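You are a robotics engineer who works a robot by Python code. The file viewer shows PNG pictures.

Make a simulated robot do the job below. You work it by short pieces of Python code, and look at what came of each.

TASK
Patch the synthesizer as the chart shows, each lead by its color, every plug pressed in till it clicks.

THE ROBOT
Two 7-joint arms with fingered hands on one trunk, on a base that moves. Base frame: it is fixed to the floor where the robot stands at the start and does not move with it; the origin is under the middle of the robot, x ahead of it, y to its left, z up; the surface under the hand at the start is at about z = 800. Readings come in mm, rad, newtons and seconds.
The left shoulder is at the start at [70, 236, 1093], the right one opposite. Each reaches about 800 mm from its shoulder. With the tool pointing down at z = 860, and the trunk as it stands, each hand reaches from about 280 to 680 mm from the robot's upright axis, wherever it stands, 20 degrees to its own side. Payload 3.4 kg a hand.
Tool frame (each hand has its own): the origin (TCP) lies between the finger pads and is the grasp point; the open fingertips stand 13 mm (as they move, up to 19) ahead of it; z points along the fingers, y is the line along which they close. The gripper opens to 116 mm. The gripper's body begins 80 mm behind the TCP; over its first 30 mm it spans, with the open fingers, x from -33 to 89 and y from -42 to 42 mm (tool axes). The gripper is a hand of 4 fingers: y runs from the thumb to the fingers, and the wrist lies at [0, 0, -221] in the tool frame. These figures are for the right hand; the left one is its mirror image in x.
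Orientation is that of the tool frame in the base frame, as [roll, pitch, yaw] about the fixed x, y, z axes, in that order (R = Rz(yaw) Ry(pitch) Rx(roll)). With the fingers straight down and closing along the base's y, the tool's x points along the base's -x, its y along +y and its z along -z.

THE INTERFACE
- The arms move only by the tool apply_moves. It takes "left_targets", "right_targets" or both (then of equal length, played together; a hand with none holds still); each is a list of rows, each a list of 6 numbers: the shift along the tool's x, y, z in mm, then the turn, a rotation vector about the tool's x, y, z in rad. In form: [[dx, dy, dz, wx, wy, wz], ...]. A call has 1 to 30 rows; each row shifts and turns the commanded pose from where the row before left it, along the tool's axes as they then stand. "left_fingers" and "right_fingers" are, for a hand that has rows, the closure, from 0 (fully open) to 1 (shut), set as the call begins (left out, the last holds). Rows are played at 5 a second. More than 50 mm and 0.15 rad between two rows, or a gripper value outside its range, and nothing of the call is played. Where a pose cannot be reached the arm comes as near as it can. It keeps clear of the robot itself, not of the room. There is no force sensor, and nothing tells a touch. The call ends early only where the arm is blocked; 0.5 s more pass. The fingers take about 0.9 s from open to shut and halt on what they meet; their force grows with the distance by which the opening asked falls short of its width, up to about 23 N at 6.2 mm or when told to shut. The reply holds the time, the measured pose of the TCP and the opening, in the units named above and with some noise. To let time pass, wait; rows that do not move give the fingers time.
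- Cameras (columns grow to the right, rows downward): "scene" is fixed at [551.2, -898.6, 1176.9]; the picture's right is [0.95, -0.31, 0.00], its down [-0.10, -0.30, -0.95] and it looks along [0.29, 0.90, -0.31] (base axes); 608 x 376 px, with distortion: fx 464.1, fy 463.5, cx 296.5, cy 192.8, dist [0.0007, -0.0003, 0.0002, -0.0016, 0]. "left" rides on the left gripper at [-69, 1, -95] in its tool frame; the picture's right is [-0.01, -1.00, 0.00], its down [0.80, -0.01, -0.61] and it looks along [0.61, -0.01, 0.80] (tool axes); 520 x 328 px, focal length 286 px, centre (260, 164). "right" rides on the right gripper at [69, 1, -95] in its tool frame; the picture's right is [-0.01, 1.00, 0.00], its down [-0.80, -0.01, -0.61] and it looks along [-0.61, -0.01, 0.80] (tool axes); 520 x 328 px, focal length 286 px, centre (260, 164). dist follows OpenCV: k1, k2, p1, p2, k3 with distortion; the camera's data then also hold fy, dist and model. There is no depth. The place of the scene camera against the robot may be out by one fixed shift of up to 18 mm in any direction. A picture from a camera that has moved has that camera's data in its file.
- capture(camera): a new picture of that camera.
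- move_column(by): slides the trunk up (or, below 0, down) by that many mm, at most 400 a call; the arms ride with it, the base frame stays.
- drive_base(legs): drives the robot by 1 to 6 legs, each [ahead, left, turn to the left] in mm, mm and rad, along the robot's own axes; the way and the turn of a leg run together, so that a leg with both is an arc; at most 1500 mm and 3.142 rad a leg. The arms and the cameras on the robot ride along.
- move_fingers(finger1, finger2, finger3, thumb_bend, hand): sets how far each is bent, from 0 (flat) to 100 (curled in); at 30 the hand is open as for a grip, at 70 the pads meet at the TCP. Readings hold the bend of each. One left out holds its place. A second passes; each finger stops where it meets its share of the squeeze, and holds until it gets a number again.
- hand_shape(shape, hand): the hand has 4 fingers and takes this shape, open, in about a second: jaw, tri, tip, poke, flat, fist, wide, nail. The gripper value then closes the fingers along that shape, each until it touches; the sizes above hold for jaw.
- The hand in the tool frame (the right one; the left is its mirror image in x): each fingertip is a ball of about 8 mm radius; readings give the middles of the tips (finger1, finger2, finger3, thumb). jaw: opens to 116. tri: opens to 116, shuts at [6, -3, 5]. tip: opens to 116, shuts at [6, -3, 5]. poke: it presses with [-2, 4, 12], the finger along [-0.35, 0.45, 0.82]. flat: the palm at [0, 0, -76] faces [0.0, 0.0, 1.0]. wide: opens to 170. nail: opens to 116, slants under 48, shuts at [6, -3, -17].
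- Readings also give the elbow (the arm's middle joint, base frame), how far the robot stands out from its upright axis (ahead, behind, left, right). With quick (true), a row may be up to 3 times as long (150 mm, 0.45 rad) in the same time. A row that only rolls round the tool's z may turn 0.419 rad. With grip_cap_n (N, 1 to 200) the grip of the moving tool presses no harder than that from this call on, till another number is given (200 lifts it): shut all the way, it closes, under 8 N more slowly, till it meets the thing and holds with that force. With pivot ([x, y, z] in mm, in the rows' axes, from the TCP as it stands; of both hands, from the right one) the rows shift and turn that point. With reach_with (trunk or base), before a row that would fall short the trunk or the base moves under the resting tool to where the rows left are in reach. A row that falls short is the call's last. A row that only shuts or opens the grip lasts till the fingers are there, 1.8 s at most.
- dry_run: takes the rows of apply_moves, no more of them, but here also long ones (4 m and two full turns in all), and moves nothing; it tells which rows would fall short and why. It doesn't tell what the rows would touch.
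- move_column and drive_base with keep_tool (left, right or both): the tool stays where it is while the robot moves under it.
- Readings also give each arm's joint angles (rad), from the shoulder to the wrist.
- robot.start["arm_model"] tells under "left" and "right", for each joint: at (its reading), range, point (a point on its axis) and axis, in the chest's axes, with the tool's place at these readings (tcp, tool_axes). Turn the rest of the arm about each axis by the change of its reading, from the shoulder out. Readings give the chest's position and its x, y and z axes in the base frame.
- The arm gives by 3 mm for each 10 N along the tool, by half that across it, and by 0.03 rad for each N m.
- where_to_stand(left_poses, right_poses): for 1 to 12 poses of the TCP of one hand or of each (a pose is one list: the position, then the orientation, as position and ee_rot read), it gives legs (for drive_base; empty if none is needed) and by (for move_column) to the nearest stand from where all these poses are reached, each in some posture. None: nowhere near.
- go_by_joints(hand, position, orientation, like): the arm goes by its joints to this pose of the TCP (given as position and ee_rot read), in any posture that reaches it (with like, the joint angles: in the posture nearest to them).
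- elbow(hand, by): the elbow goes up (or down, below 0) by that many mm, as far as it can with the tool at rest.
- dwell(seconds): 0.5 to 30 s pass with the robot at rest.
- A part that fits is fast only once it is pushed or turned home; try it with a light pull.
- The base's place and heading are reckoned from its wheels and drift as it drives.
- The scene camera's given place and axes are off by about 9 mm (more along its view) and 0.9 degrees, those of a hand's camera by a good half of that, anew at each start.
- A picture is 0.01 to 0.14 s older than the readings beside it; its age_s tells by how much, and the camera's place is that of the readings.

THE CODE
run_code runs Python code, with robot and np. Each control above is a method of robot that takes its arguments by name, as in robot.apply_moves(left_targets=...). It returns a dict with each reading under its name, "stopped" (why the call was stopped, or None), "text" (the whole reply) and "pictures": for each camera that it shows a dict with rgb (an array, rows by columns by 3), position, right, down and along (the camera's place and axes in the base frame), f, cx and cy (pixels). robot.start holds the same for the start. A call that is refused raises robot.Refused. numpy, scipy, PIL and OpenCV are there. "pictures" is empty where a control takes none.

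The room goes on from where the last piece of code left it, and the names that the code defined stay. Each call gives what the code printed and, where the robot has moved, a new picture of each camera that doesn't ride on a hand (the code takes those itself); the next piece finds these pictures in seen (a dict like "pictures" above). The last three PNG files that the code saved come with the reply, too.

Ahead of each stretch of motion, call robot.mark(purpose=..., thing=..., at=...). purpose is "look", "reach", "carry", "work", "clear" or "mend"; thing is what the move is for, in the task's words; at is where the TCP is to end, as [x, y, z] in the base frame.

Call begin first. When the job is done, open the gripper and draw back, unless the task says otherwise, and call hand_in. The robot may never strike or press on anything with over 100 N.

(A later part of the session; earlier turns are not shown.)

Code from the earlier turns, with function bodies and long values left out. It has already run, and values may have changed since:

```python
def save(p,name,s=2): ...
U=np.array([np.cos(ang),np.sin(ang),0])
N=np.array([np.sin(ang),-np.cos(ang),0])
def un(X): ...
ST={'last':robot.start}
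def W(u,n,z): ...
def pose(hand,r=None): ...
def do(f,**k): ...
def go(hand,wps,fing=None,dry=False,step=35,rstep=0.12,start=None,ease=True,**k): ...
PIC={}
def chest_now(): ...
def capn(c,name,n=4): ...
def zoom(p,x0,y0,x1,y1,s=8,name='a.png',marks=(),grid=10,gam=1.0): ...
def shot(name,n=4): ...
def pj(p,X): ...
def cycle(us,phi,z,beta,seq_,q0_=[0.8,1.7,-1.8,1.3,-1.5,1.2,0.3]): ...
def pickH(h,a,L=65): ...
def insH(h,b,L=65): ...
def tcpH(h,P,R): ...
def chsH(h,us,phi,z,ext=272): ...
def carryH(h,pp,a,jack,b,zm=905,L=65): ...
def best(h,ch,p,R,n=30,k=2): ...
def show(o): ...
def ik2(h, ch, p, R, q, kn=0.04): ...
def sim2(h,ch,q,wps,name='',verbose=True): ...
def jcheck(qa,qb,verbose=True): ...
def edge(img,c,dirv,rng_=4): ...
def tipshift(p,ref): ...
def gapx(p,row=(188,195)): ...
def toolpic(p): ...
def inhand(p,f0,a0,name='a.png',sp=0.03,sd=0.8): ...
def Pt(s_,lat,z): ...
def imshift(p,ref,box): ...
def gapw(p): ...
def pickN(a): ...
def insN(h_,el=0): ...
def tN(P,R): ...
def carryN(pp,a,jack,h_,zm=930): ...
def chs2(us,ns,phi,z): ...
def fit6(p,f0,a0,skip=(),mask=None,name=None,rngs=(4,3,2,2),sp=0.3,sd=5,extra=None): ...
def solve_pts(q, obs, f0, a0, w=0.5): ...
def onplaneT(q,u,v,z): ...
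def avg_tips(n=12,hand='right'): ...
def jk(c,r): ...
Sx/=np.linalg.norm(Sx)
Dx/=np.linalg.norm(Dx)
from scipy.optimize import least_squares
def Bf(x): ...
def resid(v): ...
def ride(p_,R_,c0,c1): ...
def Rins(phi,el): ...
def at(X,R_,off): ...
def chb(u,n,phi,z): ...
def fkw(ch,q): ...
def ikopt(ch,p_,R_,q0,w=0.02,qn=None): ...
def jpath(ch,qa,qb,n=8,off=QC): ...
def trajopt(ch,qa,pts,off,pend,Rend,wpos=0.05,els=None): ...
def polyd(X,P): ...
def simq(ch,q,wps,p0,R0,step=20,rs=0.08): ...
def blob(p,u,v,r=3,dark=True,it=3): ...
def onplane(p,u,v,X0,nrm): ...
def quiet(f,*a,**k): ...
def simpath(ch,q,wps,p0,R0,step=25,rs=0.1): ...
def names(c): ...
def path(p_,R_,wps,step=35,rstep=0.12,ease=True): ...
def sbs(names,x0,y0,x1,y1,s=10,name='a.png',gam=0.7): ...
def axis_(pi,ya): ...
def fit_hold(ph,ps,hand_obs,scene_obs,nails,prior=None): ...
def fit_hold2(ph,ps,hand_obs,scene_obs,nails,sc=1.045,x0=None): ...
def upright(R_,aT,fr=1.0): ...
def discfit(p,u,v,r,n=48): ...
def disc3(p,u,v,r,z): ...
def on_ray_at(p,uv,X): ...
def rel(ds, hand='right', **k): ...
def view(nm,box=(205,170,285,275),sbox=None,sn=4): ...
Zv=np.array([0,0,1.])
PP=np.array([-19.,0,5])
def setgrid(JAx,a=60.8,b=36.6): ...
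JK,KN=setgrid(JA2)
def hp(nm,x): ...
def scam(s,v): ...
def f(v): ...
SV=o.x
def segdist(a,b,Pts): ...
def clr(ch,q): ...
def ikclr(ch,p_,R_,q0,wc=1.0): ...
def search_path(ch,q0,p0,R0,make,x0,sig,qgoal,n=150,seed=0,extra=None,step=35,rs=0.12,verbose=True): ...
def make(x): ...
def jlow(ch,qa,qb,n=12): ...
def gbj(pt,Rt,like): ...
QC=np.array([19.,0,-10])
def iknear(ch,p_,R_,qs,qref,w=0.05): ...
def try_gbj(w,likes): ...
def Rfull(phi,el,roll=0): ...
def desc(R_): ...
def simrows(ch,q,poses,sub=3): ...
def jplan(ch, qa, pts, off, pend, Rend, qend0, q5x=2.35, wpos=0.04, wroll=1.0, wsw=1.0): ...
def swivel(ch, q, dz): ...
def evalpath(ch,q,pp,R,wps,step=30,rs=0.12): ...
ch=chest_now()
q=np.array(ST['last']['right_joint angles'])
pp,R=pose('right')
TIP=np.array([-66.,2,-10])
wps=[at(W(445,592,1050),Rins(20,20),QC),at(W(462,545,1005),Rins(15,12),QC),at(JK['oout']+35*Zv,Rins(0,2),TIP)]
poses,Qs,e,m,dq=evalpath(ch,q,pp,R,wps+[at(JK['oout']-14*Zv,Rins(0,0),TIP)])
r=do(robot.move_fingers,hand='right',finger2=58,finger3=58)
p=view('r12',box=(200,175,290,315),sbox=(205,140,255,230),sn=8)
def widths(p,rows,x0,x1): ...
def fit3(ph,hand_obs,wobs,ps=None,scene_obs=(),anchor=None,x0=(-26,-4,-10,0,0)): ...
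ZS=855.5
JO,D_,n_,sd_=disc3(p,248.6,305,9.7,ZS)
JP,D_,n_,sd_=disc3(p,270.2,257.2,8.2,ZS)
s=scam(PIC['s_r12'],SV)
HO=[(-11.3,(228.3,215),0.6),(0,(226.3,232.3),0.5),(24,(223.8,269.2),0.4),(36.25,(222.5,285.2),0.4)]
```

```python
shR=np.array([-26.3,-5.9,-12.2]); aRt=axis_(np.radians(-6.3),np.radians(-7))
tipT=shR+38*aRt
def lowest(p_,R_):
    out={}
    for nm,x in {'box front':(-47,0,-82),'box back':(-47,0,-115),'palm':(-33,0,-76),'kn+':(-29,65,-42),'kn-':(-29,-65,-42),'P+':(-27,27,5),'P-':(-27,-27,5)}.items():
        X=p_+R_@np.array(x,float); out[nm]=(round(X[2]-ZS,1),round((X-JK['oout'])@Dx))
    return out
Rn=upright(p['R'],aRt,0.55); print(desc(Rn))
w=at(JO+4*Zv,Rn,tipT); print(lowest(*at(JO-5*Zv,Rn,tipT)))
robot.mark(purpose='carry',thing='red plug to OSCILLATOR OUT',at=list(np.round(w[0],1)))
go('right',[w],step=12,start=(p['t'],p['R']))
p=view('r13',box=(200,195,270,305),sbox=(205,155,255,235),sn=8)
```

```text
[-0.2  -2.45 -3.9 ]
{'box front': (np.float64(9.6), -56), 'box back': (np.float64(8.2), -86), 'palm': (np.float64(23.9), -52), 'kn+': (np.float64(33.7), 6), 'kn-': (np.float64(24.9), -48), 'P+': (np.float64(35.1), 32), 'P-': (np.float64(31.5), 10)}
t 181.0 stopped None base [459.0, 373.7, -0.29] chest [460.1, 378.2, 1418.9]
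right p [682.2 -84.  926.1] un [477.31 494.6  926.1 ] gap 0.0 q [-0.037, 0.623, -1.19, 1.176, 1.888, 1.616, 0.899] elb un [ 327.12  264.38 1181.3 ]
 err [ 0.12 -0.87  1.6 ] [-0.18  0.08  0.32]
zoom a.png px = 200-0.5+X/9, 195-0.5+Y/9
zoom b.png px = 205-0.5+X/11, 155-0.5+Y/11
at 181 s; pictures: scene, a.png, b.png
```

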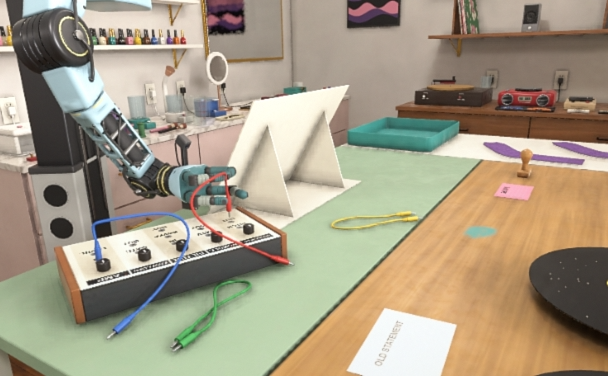

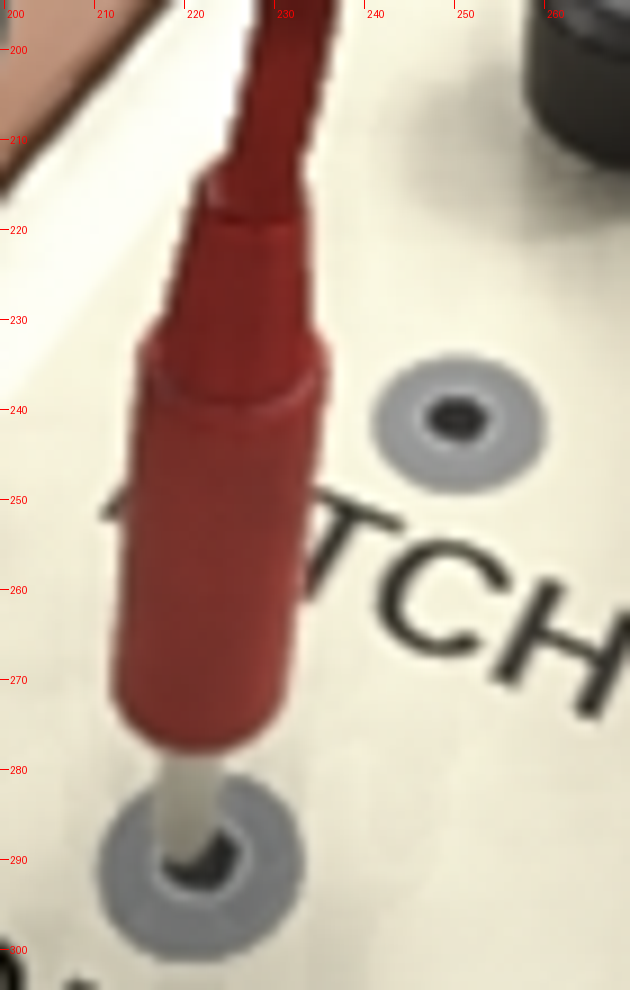

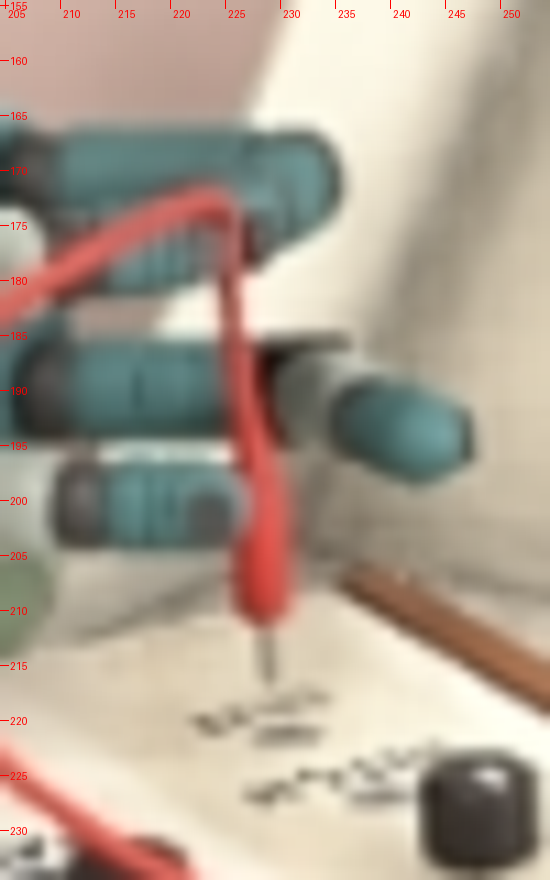

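```python
def reloff(ph,ps,Jw,tip_h,jack_s,scene_obs,aw):
    # offset of the pin's end from the jack; tip_h is the centre of the round tip in the hand picture
    def f(d):
        X=Jw+d; e=list((pj(ph,X-1.75*aw)-tip_h)/0.4)
        for L_,uv,sd in scene_obs: e+=list(((pj(ps,X-(38-L_)*aw)-pj(ps,Jw))-(np.array(uv)-jack_s))/sd)
        return np.array(e)
    o=least_squares(f,[0,0,5.]); C_=np.linalg.inv(o.jac.T@o.jac)
    print('res',o.fun.round(1),'offset un',un(o.x).round(2),'sd',np.sqrt(np.diag(C_)).round(2)); return o.x
JO,D_,n_,sd_=disc3(p,221.8,290.8,11,ZS); print(un(JO).round(1),D_,n_,sd_)
s=scam(PIC['s_r13'],SV)
aw=p['R']@axis_(np.radians(-6.5),np.radians(-8))
d=reloff(p,s,JO,(220.2,287.3),(230.6,221.2),[(38,(228.9,216.8),0.5),(24,(228.5,210.3),0.5)],aw)
print('tip in tool',(p['R'].T@(JO+d-p['t'])).round(1), un(aw).round(2))
```

```text
[484.3 480.9 855.5] 12.107902318365847 42 0.055598458367079016
res [-0.  -0.  -0.1  0.4 -0.2 -0.2] offset un [ 0.47 -3.97  7.49] sd [0.3  0.29 0.57]
tip in tool [-61.1 -11.3 -19.4] [ 0.07 -0.07 -1.  ]
at 181 s; pictures: none, as the robot has not moved
```

```python
robot.mark(purpose='work',thing='red plug into OSCILLATOR OUT',at=list(np.round(p['t']-13.5*Zv,1)))
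rel([-0.5*U+4.0*N-3*Zv,-2.5*Zv,-3*Zv,-3*Zv,-2*Zv,0*Zv])
p=view('r14',box=(200,195,270,305),sbox=(205,155,255,235),sn=8); print(un(p['t']-PIC['r13']['t']).round(1))
```

```text
t 182.6 None un [476.8 499.6 910.5] tips [[18.3, 6.1, -17.0], [-19.3, 26.8, 4.7], [-19.3, -27.7, 4.9], [19.4, -4.5, -16.4]]
zoom a.png px = 200-0.5+X/9, 195-0.5+Y/9
zoom b.png px = 205-0.5+X/11, 155-0.5+Y/11
[ -0.7   4.7 -14.5]
at 189 s; pictures: scene, a.png, b.png
```

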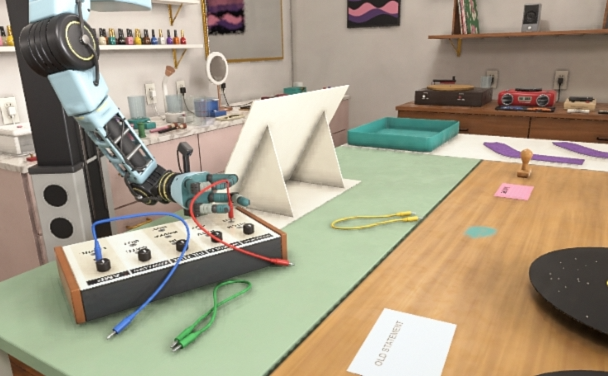

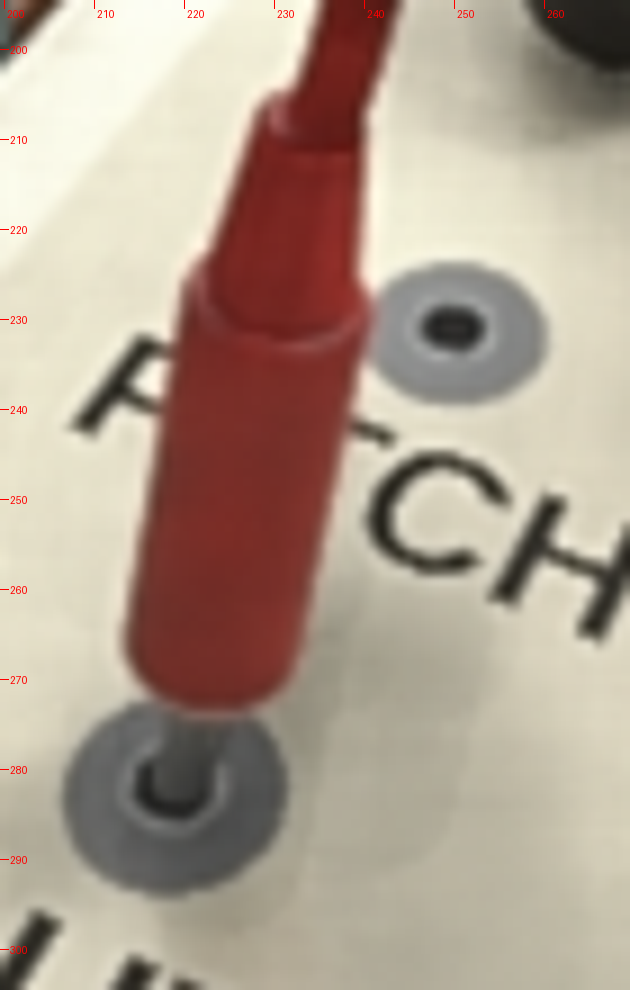

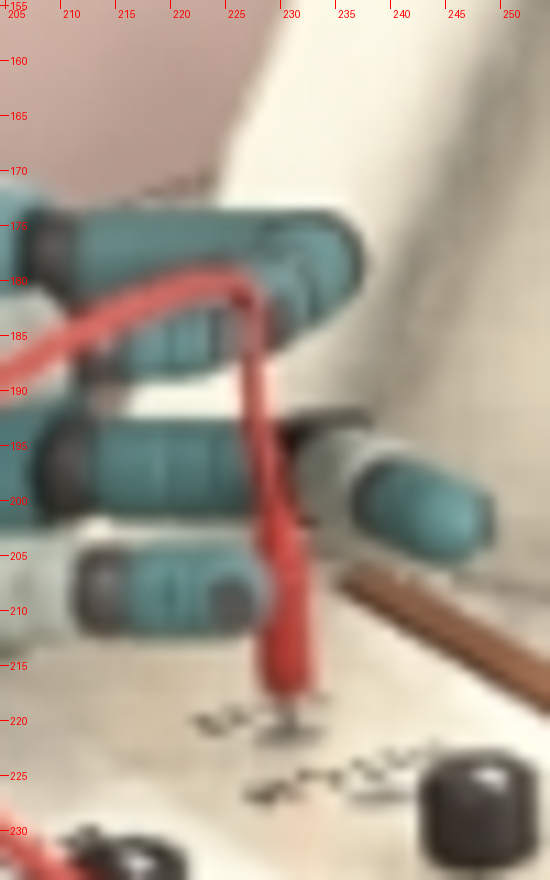

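```python
JO,D_,n_,sd_=disc3(p,218.9,283,11.5,ZS); print(un(JO).round(1),D_,n_,sd_,'tool',(p['R'].T@(JO-p['t'])).round(1),desc(p['R']).round(1))
s=scam(PIC['s_r14'],SV)
def fitstand(ph,ps,Jw,hand_obs,scene_obs,jack_s,x0=(10,0,0)):
    # plug standing in the jack: gap h under the barrel, lean (lu,ln)
    def f(v):
        up=Zv+v[1]*U+v[2]*N; up/=np.linalg.norm(up); e=[]
        for L_,uv,sd in hand_obs: e+=list((pj(ph,Jw+(v[0]+24-L_)*up)-uv)/sd)
        for L_,uv,sd in scene_obs: e+=list(((pj(ps,Jw+(v[0]+24-L_)*up)-pj(ps,Jw))-(np.array(uv)-jack_s))/sd)
        return np.array(e)
    o=least_squares(f,x0); v=o.x; up=Zv+v[1]*U+v[2]*N; up/=np.linalg.norm(up)
    print('res',o.fun.round(1),'gap %.1f lean u %.1f n %.1f deg'%(v[0],np.degrees(v[1]),np.degrees(v[2])),'sd',np.sqrt(np.diag(np.linalg.inv(o.jac.T@o.jac))).round(2))
    for L_ in (-12,-6,0,24): print('  L',L_,'tool',(ph['R'].T@(Jw+(v[0]+24-L_)*up-ph['t'])).round(1))
    return v[0],up
h_,up=fitstand(p,s,JO,[(-12,(234.3,207.3),0.6),(0,(230.3,226.3),0.5),(24,(223.2,266.3),0.4)],[(24,(230.6,216.8),0.4),(0,(230,205),1.0)],(230.6,221.2))
print('Q',un(p['t']+p['R']@np.array([19,0.8,-14])-JO).round(1),'P cage',un(p['t']+p['R']@np.array([-19,0.8,-11])-JO).round(1))
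```

```text
[484.4 481.  855.5] 12.033567025798746 40 0.07884412628970897 tool [-54.1 -11.1 -19.6] [ 0.  -2.4 -4. ]
res [ 0.9 -3.1 -0.1  2.7 -2.3  0.4 -1.1 -1.9 -0.8 -0.2] gap 11.2 lean u -8.3 n 6.5 deg sd [0.36 0.   0.01]
  L -12 tool [ -8.5  -1.2 -12.5]
  L -6 tool [-14.3  -2.5 -13.4]
  L 0 tool [-20.1  -3.8 -14.3]
  L 24 tool [-43.3  -8.8 -17.9]
Q [-6.8  2.5 73.9] P cage [-9.5  7.1 36.2]
at 189 s; pictures: none, as the robot has not moved
```

```python
h_,up=fitstand(p,s,JO,[(-10.3,(234.3,207.3),0.6),(0,(230.3,226.3),0.5),(24,(223.2,266.3),0.4)],[(24,(230.6,216.8),0.4),(0,(230,205),1.0)],(230.6,221.2))
PC=np.array([-19,0.6,-10.]); Rn=Rfull(0,5,0)
w=at(JO+39.0*Zv,Rn,PC); QH=np.array([19,0.8,-14.])
print('Q move',un(w[0]+Rn@QH-(p['t']+p['R']@QH)).round(1))
go('right',[w],step=6,rstep=0.06,start=(p['t'],p['R']))
p=view('r15',box=(205,185,275,295),sbox=(205,155,255,235),sn=8)
```

```text
res [ 0.3 -0.4  0.5  0.2 -2.2  0.3 -0.7 -1.2 -0.3  0.2] gap 10.7 lean u -8.5 n 8.7 deg sd [0.35 0.   0.01]
  L -12 tool [ -9.3  -1.2 -10.7]
  L -6 tool [-15.   -2.5 -11.9]
  L 0 tool [-20.8  -3.8 -13. ]
  L 24 tool [-43.8  -8.9 -17.6]
Q move [ 6.6 -3.2  3.3]
t 193.4 stopped None base [459.0, 373.7, -0.29] chest [459.7, 379.1, 1419.4]
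right p [687.  -78.8 912.2] un [484.31 493.58 912.2 ] gap 0.0 q [-0.059, 0.66, -1.155, 1.283, 1.962, 1.522, 0.901] elb un [ 318.35  265.52 1186.9 ]
 err [ 0.05 -1.22 -0.36] [-0.08 -0.04 -0.26]
zoom a.png px = 205-0.5+X/9, 185-0.5+Y/9
zoom b.png px = 205-0.5+X/11, 155-0.5+Y/11
at 193 s; pictures: scene, a.png, b.png
```

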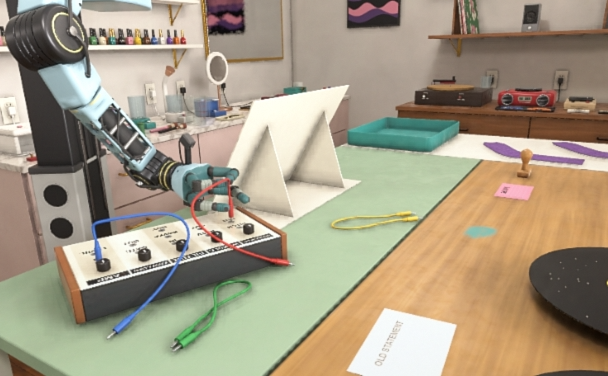

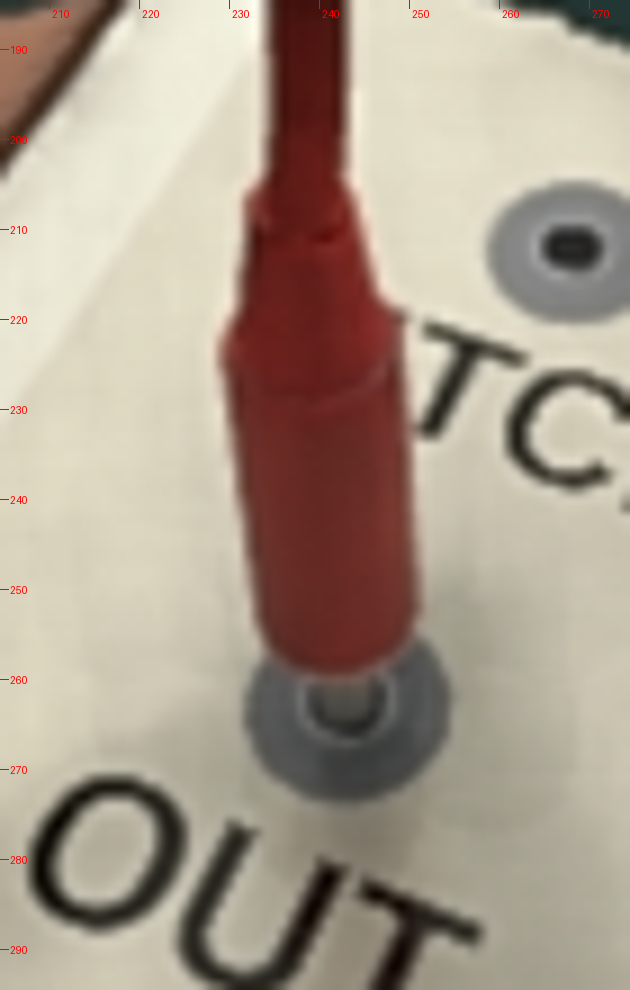

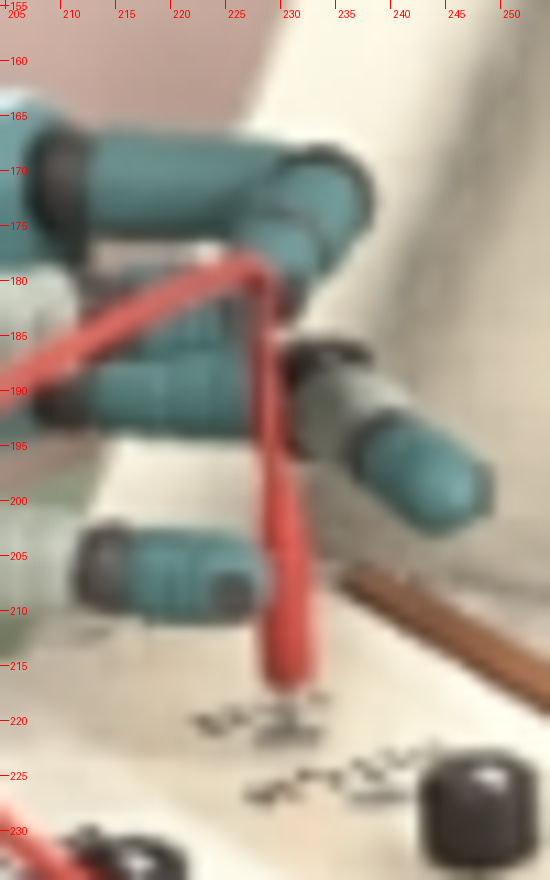

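```python
JO,D_,n_,sd_=disc3(p,243.1,263.1,11.2,ZS); print(un(JO).round(1),D_,n_,sd_,'tool',(p['R'].T@(JO-p['t'])).round(1),desc(p['R']).round(1))
s=scam(PIC['s_r15'],SV)
h_,up=fitstand(p,s,JO,[(-10.3,(237.6,207.0),0.6),(0,(239.3,223.0),0.5),(24,(242,252.7),0.4)],[(24,(230.7,216.0),0.4),(0,(230.4,204),1.0)],(230.6,221.2))
print('P cage',un(p['t']+p['R']@PC-JO).round(1))
```

```text
[484.6 480.7 855.5] 12.112457591138925 36 0.1095890622495895 tool [-57.6  -0.1  -6.8] [-0.4  4.9 -0. ]
res [ 0.1  0.8 -0.3 -0.8  0.3 -0.5 -0.6  1.  -0.3  0.2] gap 9.6 lean u 0.7 n 2.5 deg sd [0.42 0.   0.01]
  L -12 tool [-12.   -0.6  -8.7]
  L -6 tool [-18.   -0.5  -8.5]
  L 0 tool [-24.   -0.4  -8.2]
  L 24 tool [-48.   -0.2  -7.2]
P cage [-0.7  0.1 38.7]
at 193 s; pictures: none, as the robot has not moved
```

```python
r=do(robot.apply_moves,right_targets=[[0,0,0,0,0,0]],right_fingers=1.0,grip_cap_n=20)
print(r['t'],r['right_shape'],r['right_fingertips'])
p=view('r16',box=(205,185,275,295),sbox=(205,155,255,235),sn=8)
```

```text
194.3 nail [[19.6, 8.2, -16.4], [-18.9, 31.4, -9.9], [-18.5, -31.0, -10.0], [18.7, -6.4, -17.1]]
zoom a.png px = 205-0.5+X/9, 185-0.5+Y/9
zoom b.png px = 205-0.5+X/11, 155-0.5+Y/11
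at 195 s; pictures: scene, a.png, b.png
```

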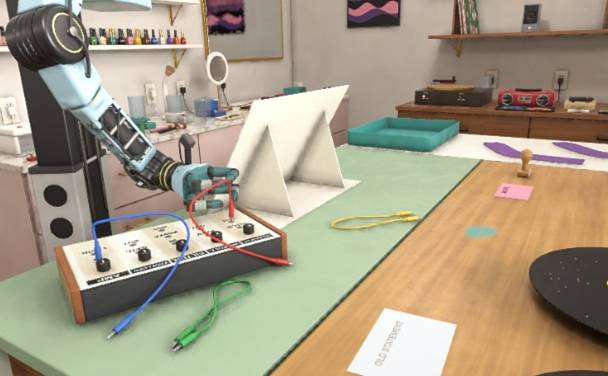

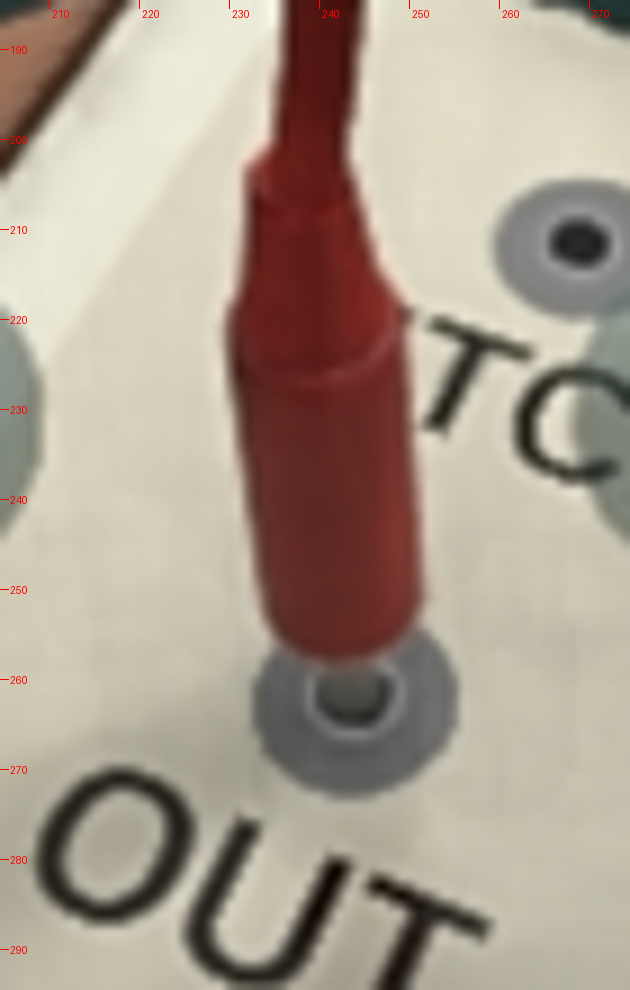

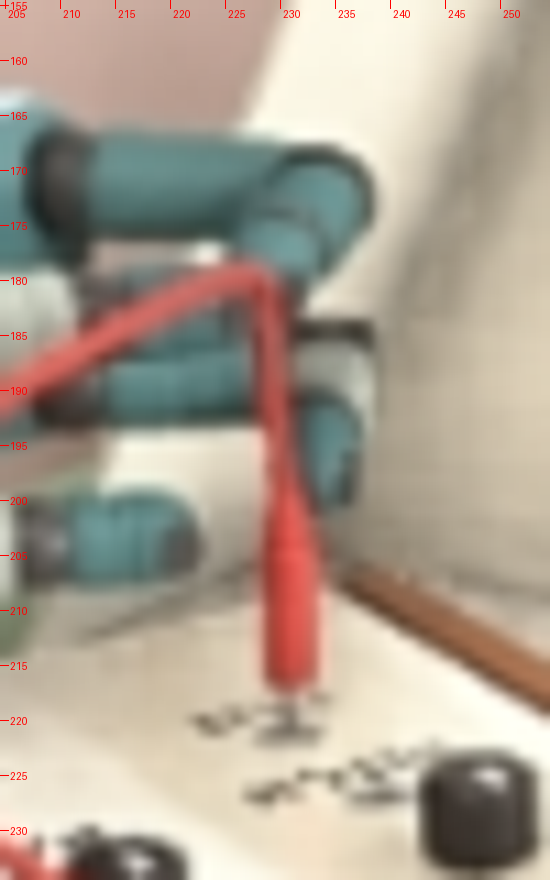

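```python
r=do(robot.apply_moves,right_targets=[[0,0,0,0,0,0]]*2)
print(r['t'],r['right_shape'],r['right_fingertips'])
p=view('r16',box=(195,135,285,295),sbox=(205,155,255,235),sn=8)
```

```text
196.4 nail [[19.6, 8.2, -16.4], [-19.0, 6.4, -17.1], [-18.9, -5.5, -16.2], [18.7, -6.4, -17.1]]
zoom a.png px = 195-0.5+X/6, 135-0.5+Y/6
zoom b.png px = 205-0.5+X/11, 155-0.5+Y/11
at 197 s; pictures: scene, a.png, b.png
```

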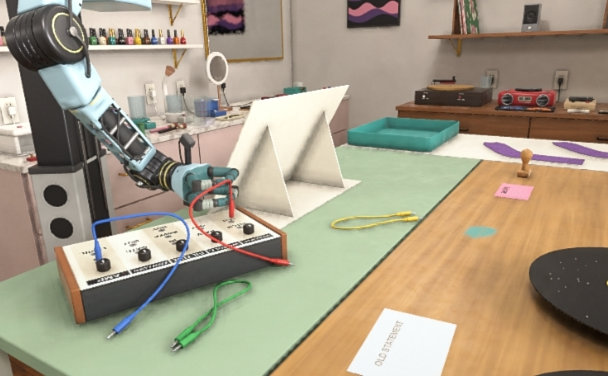

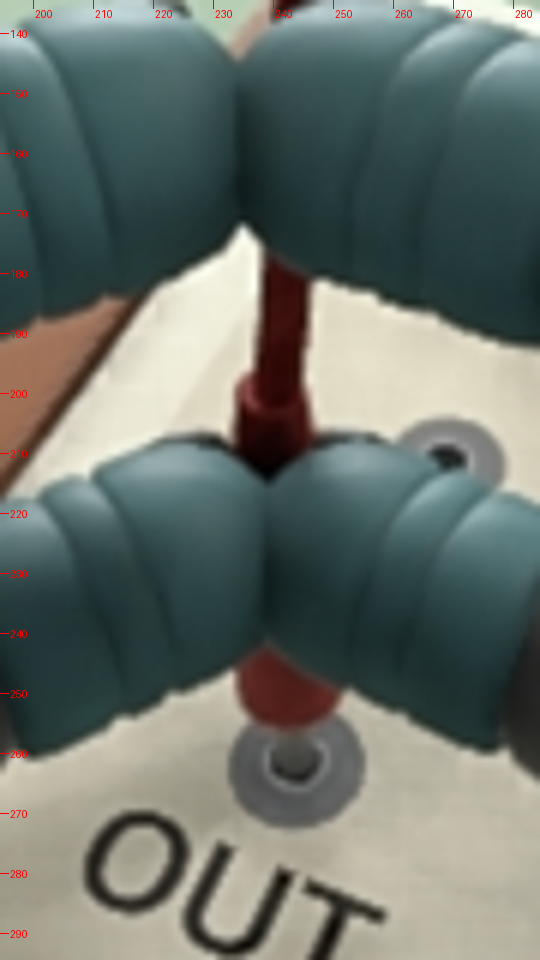

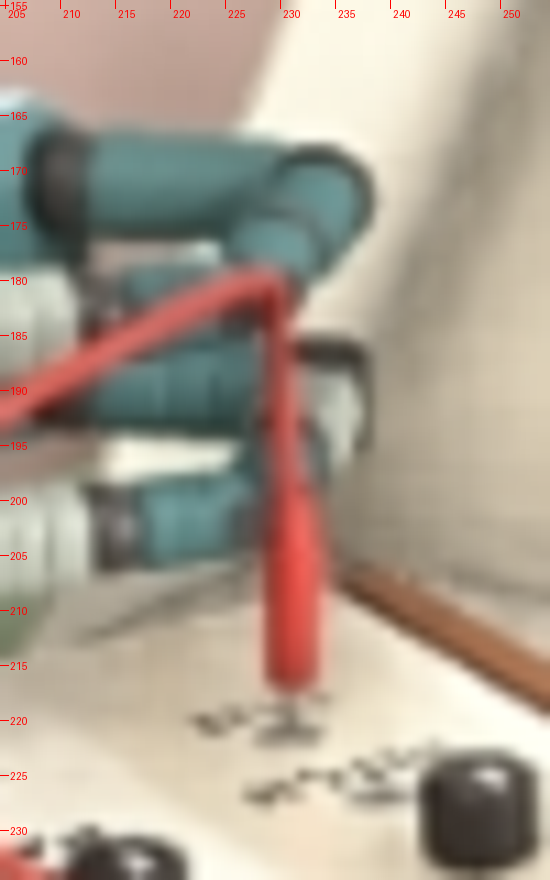

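```python
sbs(['r15','r16'],205,110,275,215,s=8,name='a.png',gam=0.55)
save(p,'b.png')
sbs(['s_r15','s_r16'],215,165,245,225,s=16,name='c.png',gam=1.0)
JO,D_,n_,sd_=disc3(p,243.7,262,11.2,ZS); s=scam(PIC['s_r16'],SV)
h_,up=fitstand(p,s,JO,[(-10.3,(240,199.0),0.6),(24,(242.5,249),0.5)],[(24,(230.9,216.1),0.4),(0,(231.3,204),1.0)],(230.6,221.2))
```

```text
res [-0.3 -0.1  1.2  0.1 -0.3 -0.2 -0.1  0.1] gap 10.6 lean u 0.1 n 7.1 deg sd [0.45 0.01 0.01]
  L -12 tool [-11.    0.2  -4.5]
  L -6 tool [-17.    0.2  -4.7]
  L 0 tool [-23.    0.3  -4.9]
  L 24 tool [-47.    0.3  -5.9]
at 197 s; pictures: a.png, b.png, c.png
```

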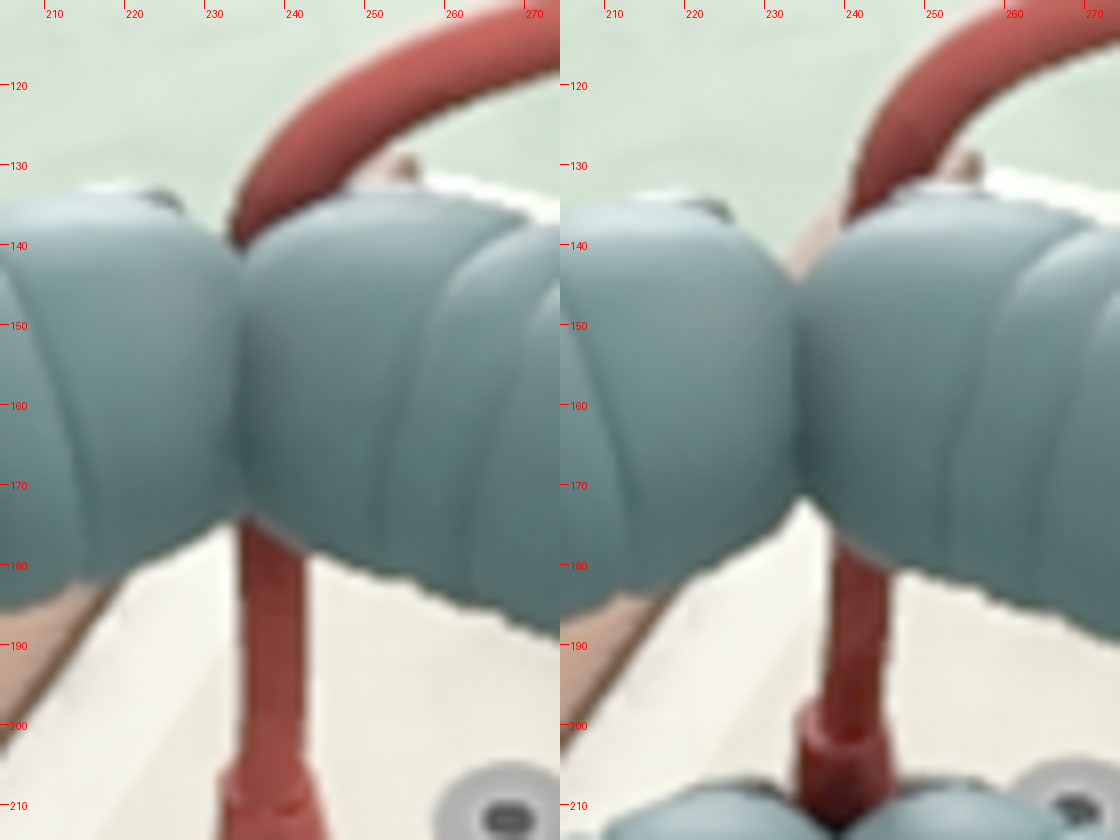

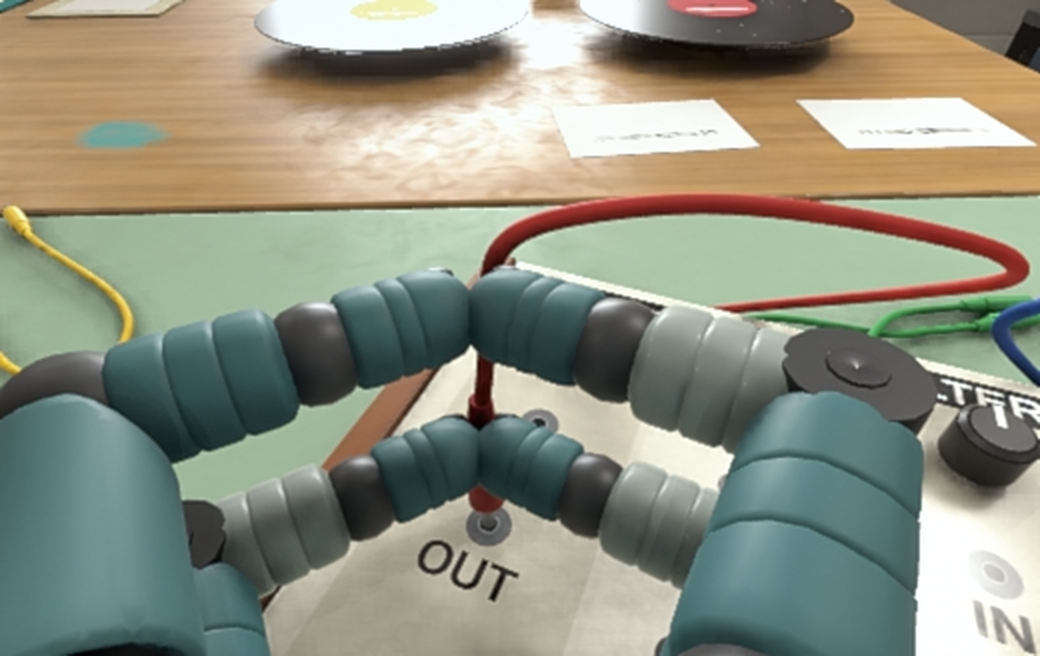

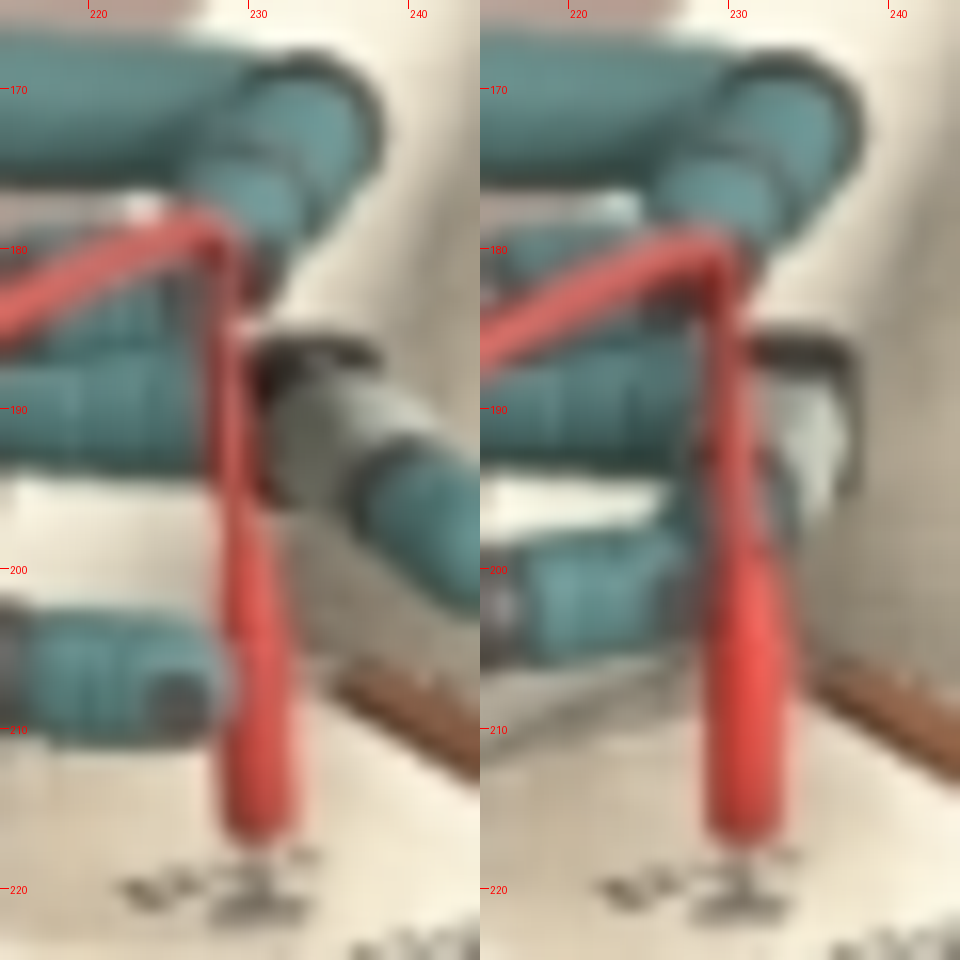

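```python
t0_=p['t'].copy()
rel([-2.2*N-0.7*Zv,-2.1*N-1.3*Zv,0*Zv])
p=view('r17',box=(205,185,275,295),sbox=(205,155,255,235),sn=8); print(un(p['t']-t0_).round(1))
```

```text
t 198.0 None un [484.3 489.1 910.8] tips [[18.2, 6.3, -17.9], [-19.9, 5.1, -17.1], [-19.0, -5.1, -16.2], [19.2, -5.1, -18.6]]
zoom a.png px = 205-0.5+X/9, 185-0.5+Y/9
zoom b.png px = 205-0.5+X/11, 155-0.5+Y/11
[ 0.9 -4.5 -2.2]
at 198 s; pictures: scene, a.png, b.png
```

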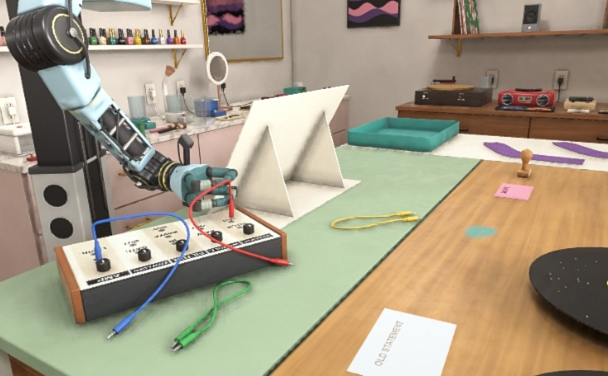

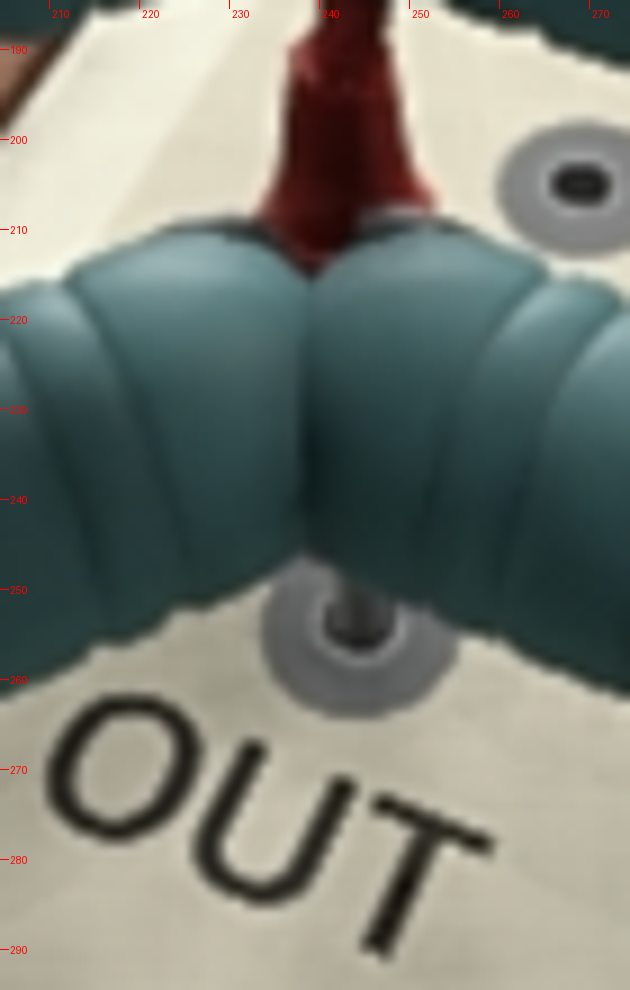

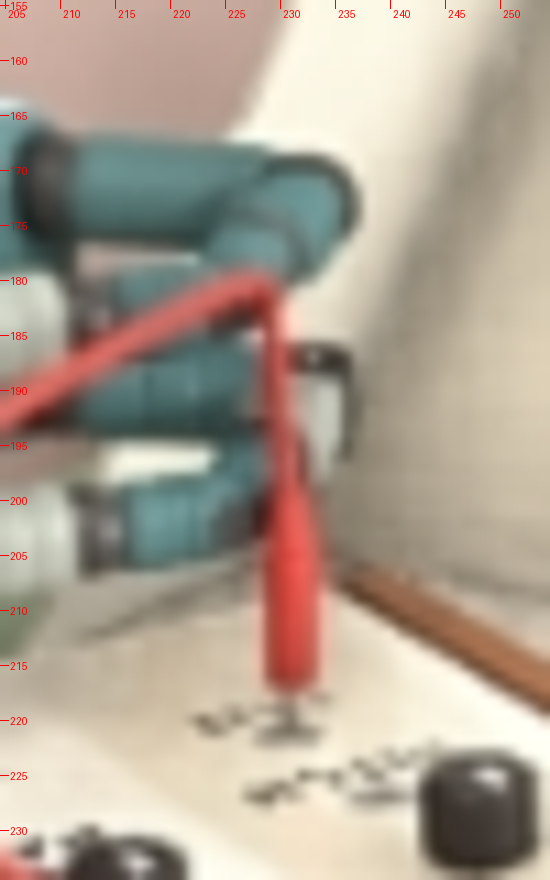

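```python
JO,D_,n_,sd_=disc3(p,244.5,254.3,11.2,ZS); print(un(JO).round(1),n_,sd_); s=scam(PIC['s_r17'],SV)
h_,up=fitstand(p,s,JO,[(-10.3,(242.3,191.3),0.6),(0,(243.2,209.5),1.5)],[(24,(230.8,216.1),0.4),(0,(231.2,204),1.0)],(230.6,221.2))
Rn=Rfull(0,15,0); w=at(JO+(h_+15.5)*up,Rn,PP)
robot.mark(purpose='work',thing='red plug into OSCILLATOR OUT',at=list(np.round(w[0],1)))
mid=at(w[0]+Rn@PP+6*Zv-1.5*N,Rfull(0,10,0),PP)
go('right',[mid,w],step=8,rstep=0.08,start=(p['t'],p['R']))
r=do(robot.move_fingers,hand='right',finger2=58,finger3=58); print(r['t'],r['right_fingertips'])
p=view('r18',box=(195,160,285,260),sbox=(205,160,255,235),sn=8)
```

```text
[484.7 480.  855.5] 25 0.061375812315151414
res [-0.   0.2 -0.2 -0.9 -0.4  0.2 -0.5  0.3] gap 10.3 lean u -0.9 n 6.2 deg sd [0.66 0.01 0.02]
  L -12 tool [-8.7  1.3 -2.2]
  L -6 tool [-14.7   1.3  -2.3]
  L 0 tool [-20.7   1.2  -2.4]
  L 24 tool [-44.7   0.8  -3. ]
t 199.5 stopped None base [459.0, 373.7, -0.29] chest [459.6, 379.2, 1419.4]
right p [680.7 -70.5 900.8] un [484.64 483.17 900.8 ] gap 0.0 q [-0.103, 0.74, -1.129, 1.449, 2.084, 1.421, 0.815] elb un [ 298.7   274.05 1197.1 ]
 err [ 0.46  0.01 -0.02] [-0.12  0.06 -0.13]
200.9 [[18.9, 5.9, -18.5], [-19.1, 13.4, -4.6], [-18.5, -13.6, -4.6], [19.6, -3.8, -18.6]]
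zoom a.png px = 195-0.5+X/10, 160-0.5+Y/10
zoom b.png px = 205-0.5+X/12, 160-0.5+Y/12
at 201 s; pictures: scene, a.png, b.png
```

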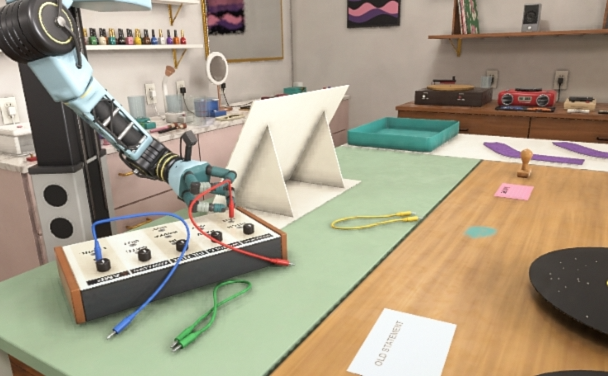

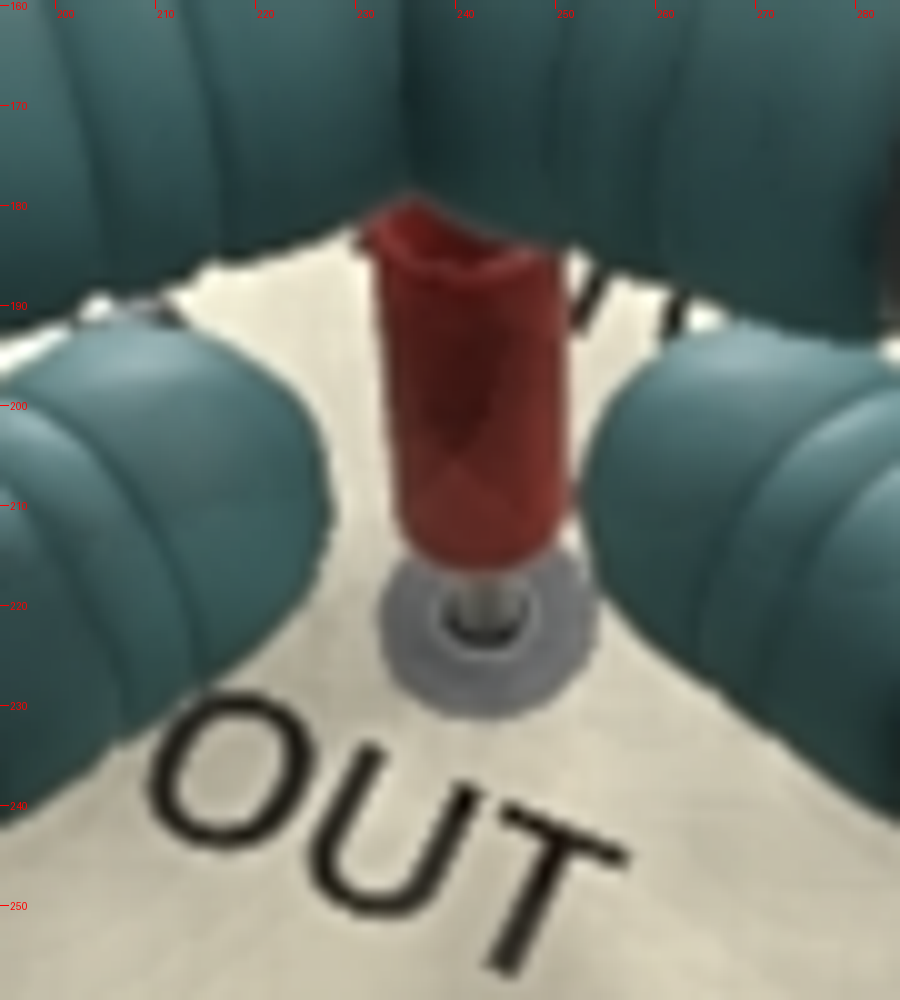

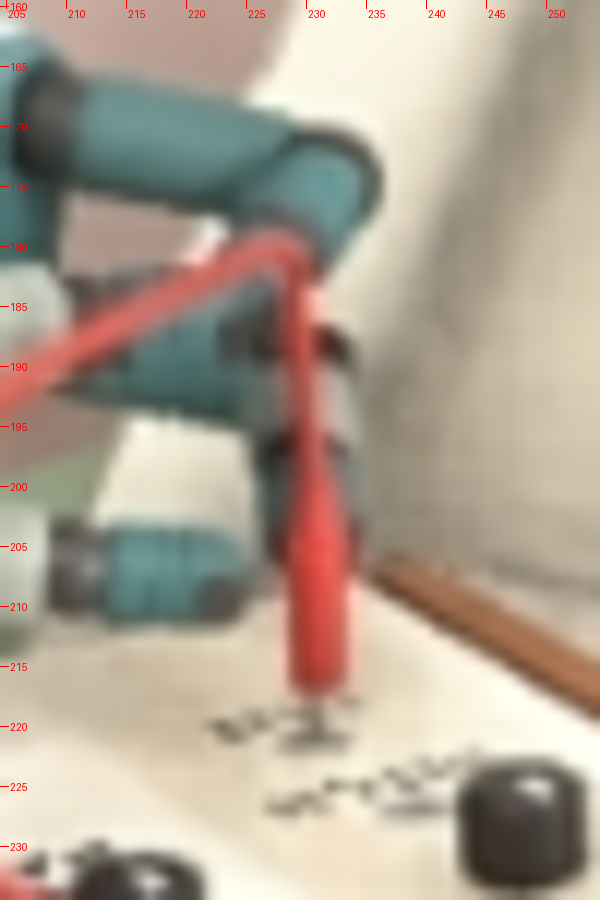

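```python
r=do(robot.dwell,seconds=1.0); print(r['t'],r['right_fingertips'])
p=shot('r19')
JO,D_,n_,sd_=disc3(p,243.3,221.3,11,ZS); print(un(JO).round(1),n_,sd_); s=scam(PIC['s_r18'],SV)
h_,up=fitstand(p,s,JO,[(0,(241.4,180),0.7),(24,(242.4,209.7),0.4)],[(24,(231.0,216.1),0.4),(0,(231.2,204),1.0)],(230.6,221.2))
print('PP',un(p['t']+p['R']@PP-JO).round(1))
zoom(p,195,160,285,260,s=9,name='a.png')
```

```text
201.9 [[18.9, 5.9, -18.5], [-17.9, 21.8, 2.4], [-19.3, -22.3, 2.6], [19.6, -3.8, -18.6]]
[484.2 480.3 855.5] 37 0.2575897330995611
res [-0.3 -0.5  0.5  0.5 -0.8 -0.4 -0.4  0.1] gap 10.8 lean u -1.0 n 6.6 deg sd [0.45 0.01 0.02]
  L -12 tool [2.  0.8 3.2]
  L -6 tool [-3.9  0.7  4.1]
  L 0 tool [-9.8  0.6  5. ]
  L 24 tool [-33.6   0.1   8.5]
PP [-0.1  1.7 25.7]
zoom a.png px = 195-0.5+X/9, 160-0.5+Y/9
at 202 s; pictures: scene, a.png
```

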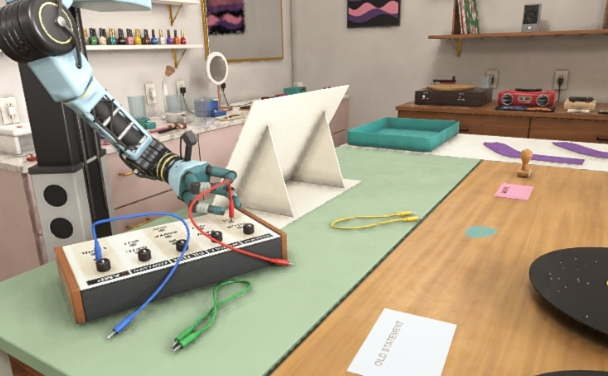

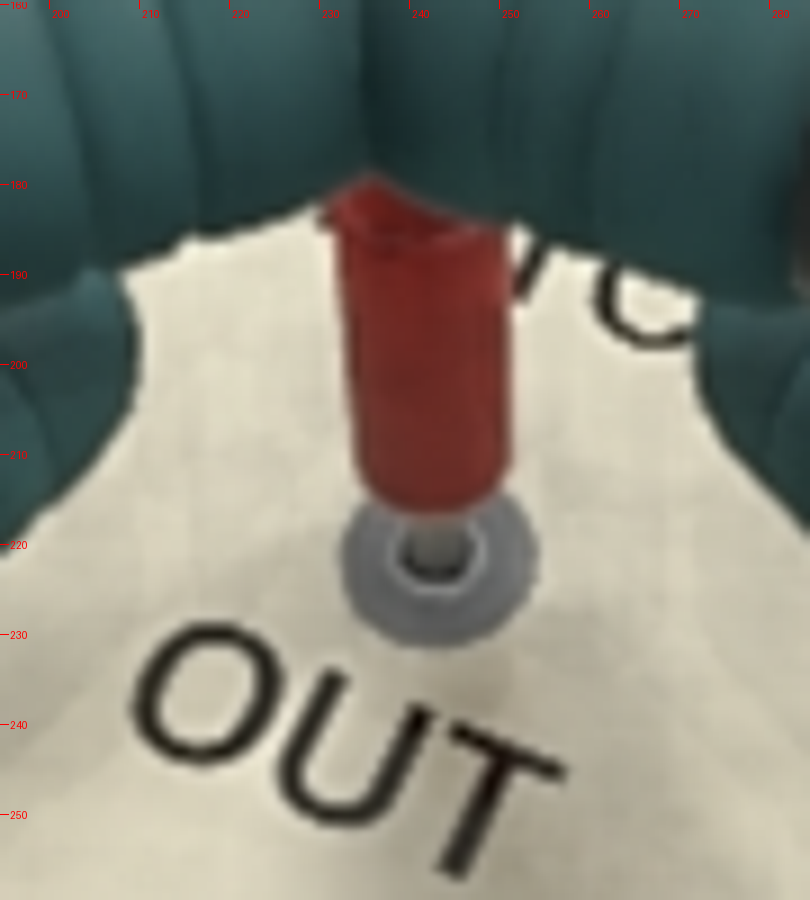

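```python
rel([3.6*N-0.3*U,0*Zv])
r=do(robot.move_fingers,hand='right',finger2=74,finger3=74); print(r['t'],r['right_fingertips'])
p=view('r20',box=(195,160,285,260),sbox=(205,160,255,235),sn=8)
```

```text
t 202.6 None un [482.9 486.4 899.7] tips [[18.9, 5.9, -18.5], [-18.6, 26.6, 4.9], [-19.0, -27.2, 5.5], [19.6, -3.8, -18.6]]
203.7 [[18.9, 5.9, -18.5], [-19.0, 10.4, 3.1], [-19.1, -10.0, 3.0], [19.6, -3.8, -18.6]]
zoom a.png px = 195-0.5+X/10, 160-0.5+Y/10
zoom b.png px = 205-0.5+X/12, 160-0.5+Y/12
at 204 s; pictures: scene, a.png, b.png
```

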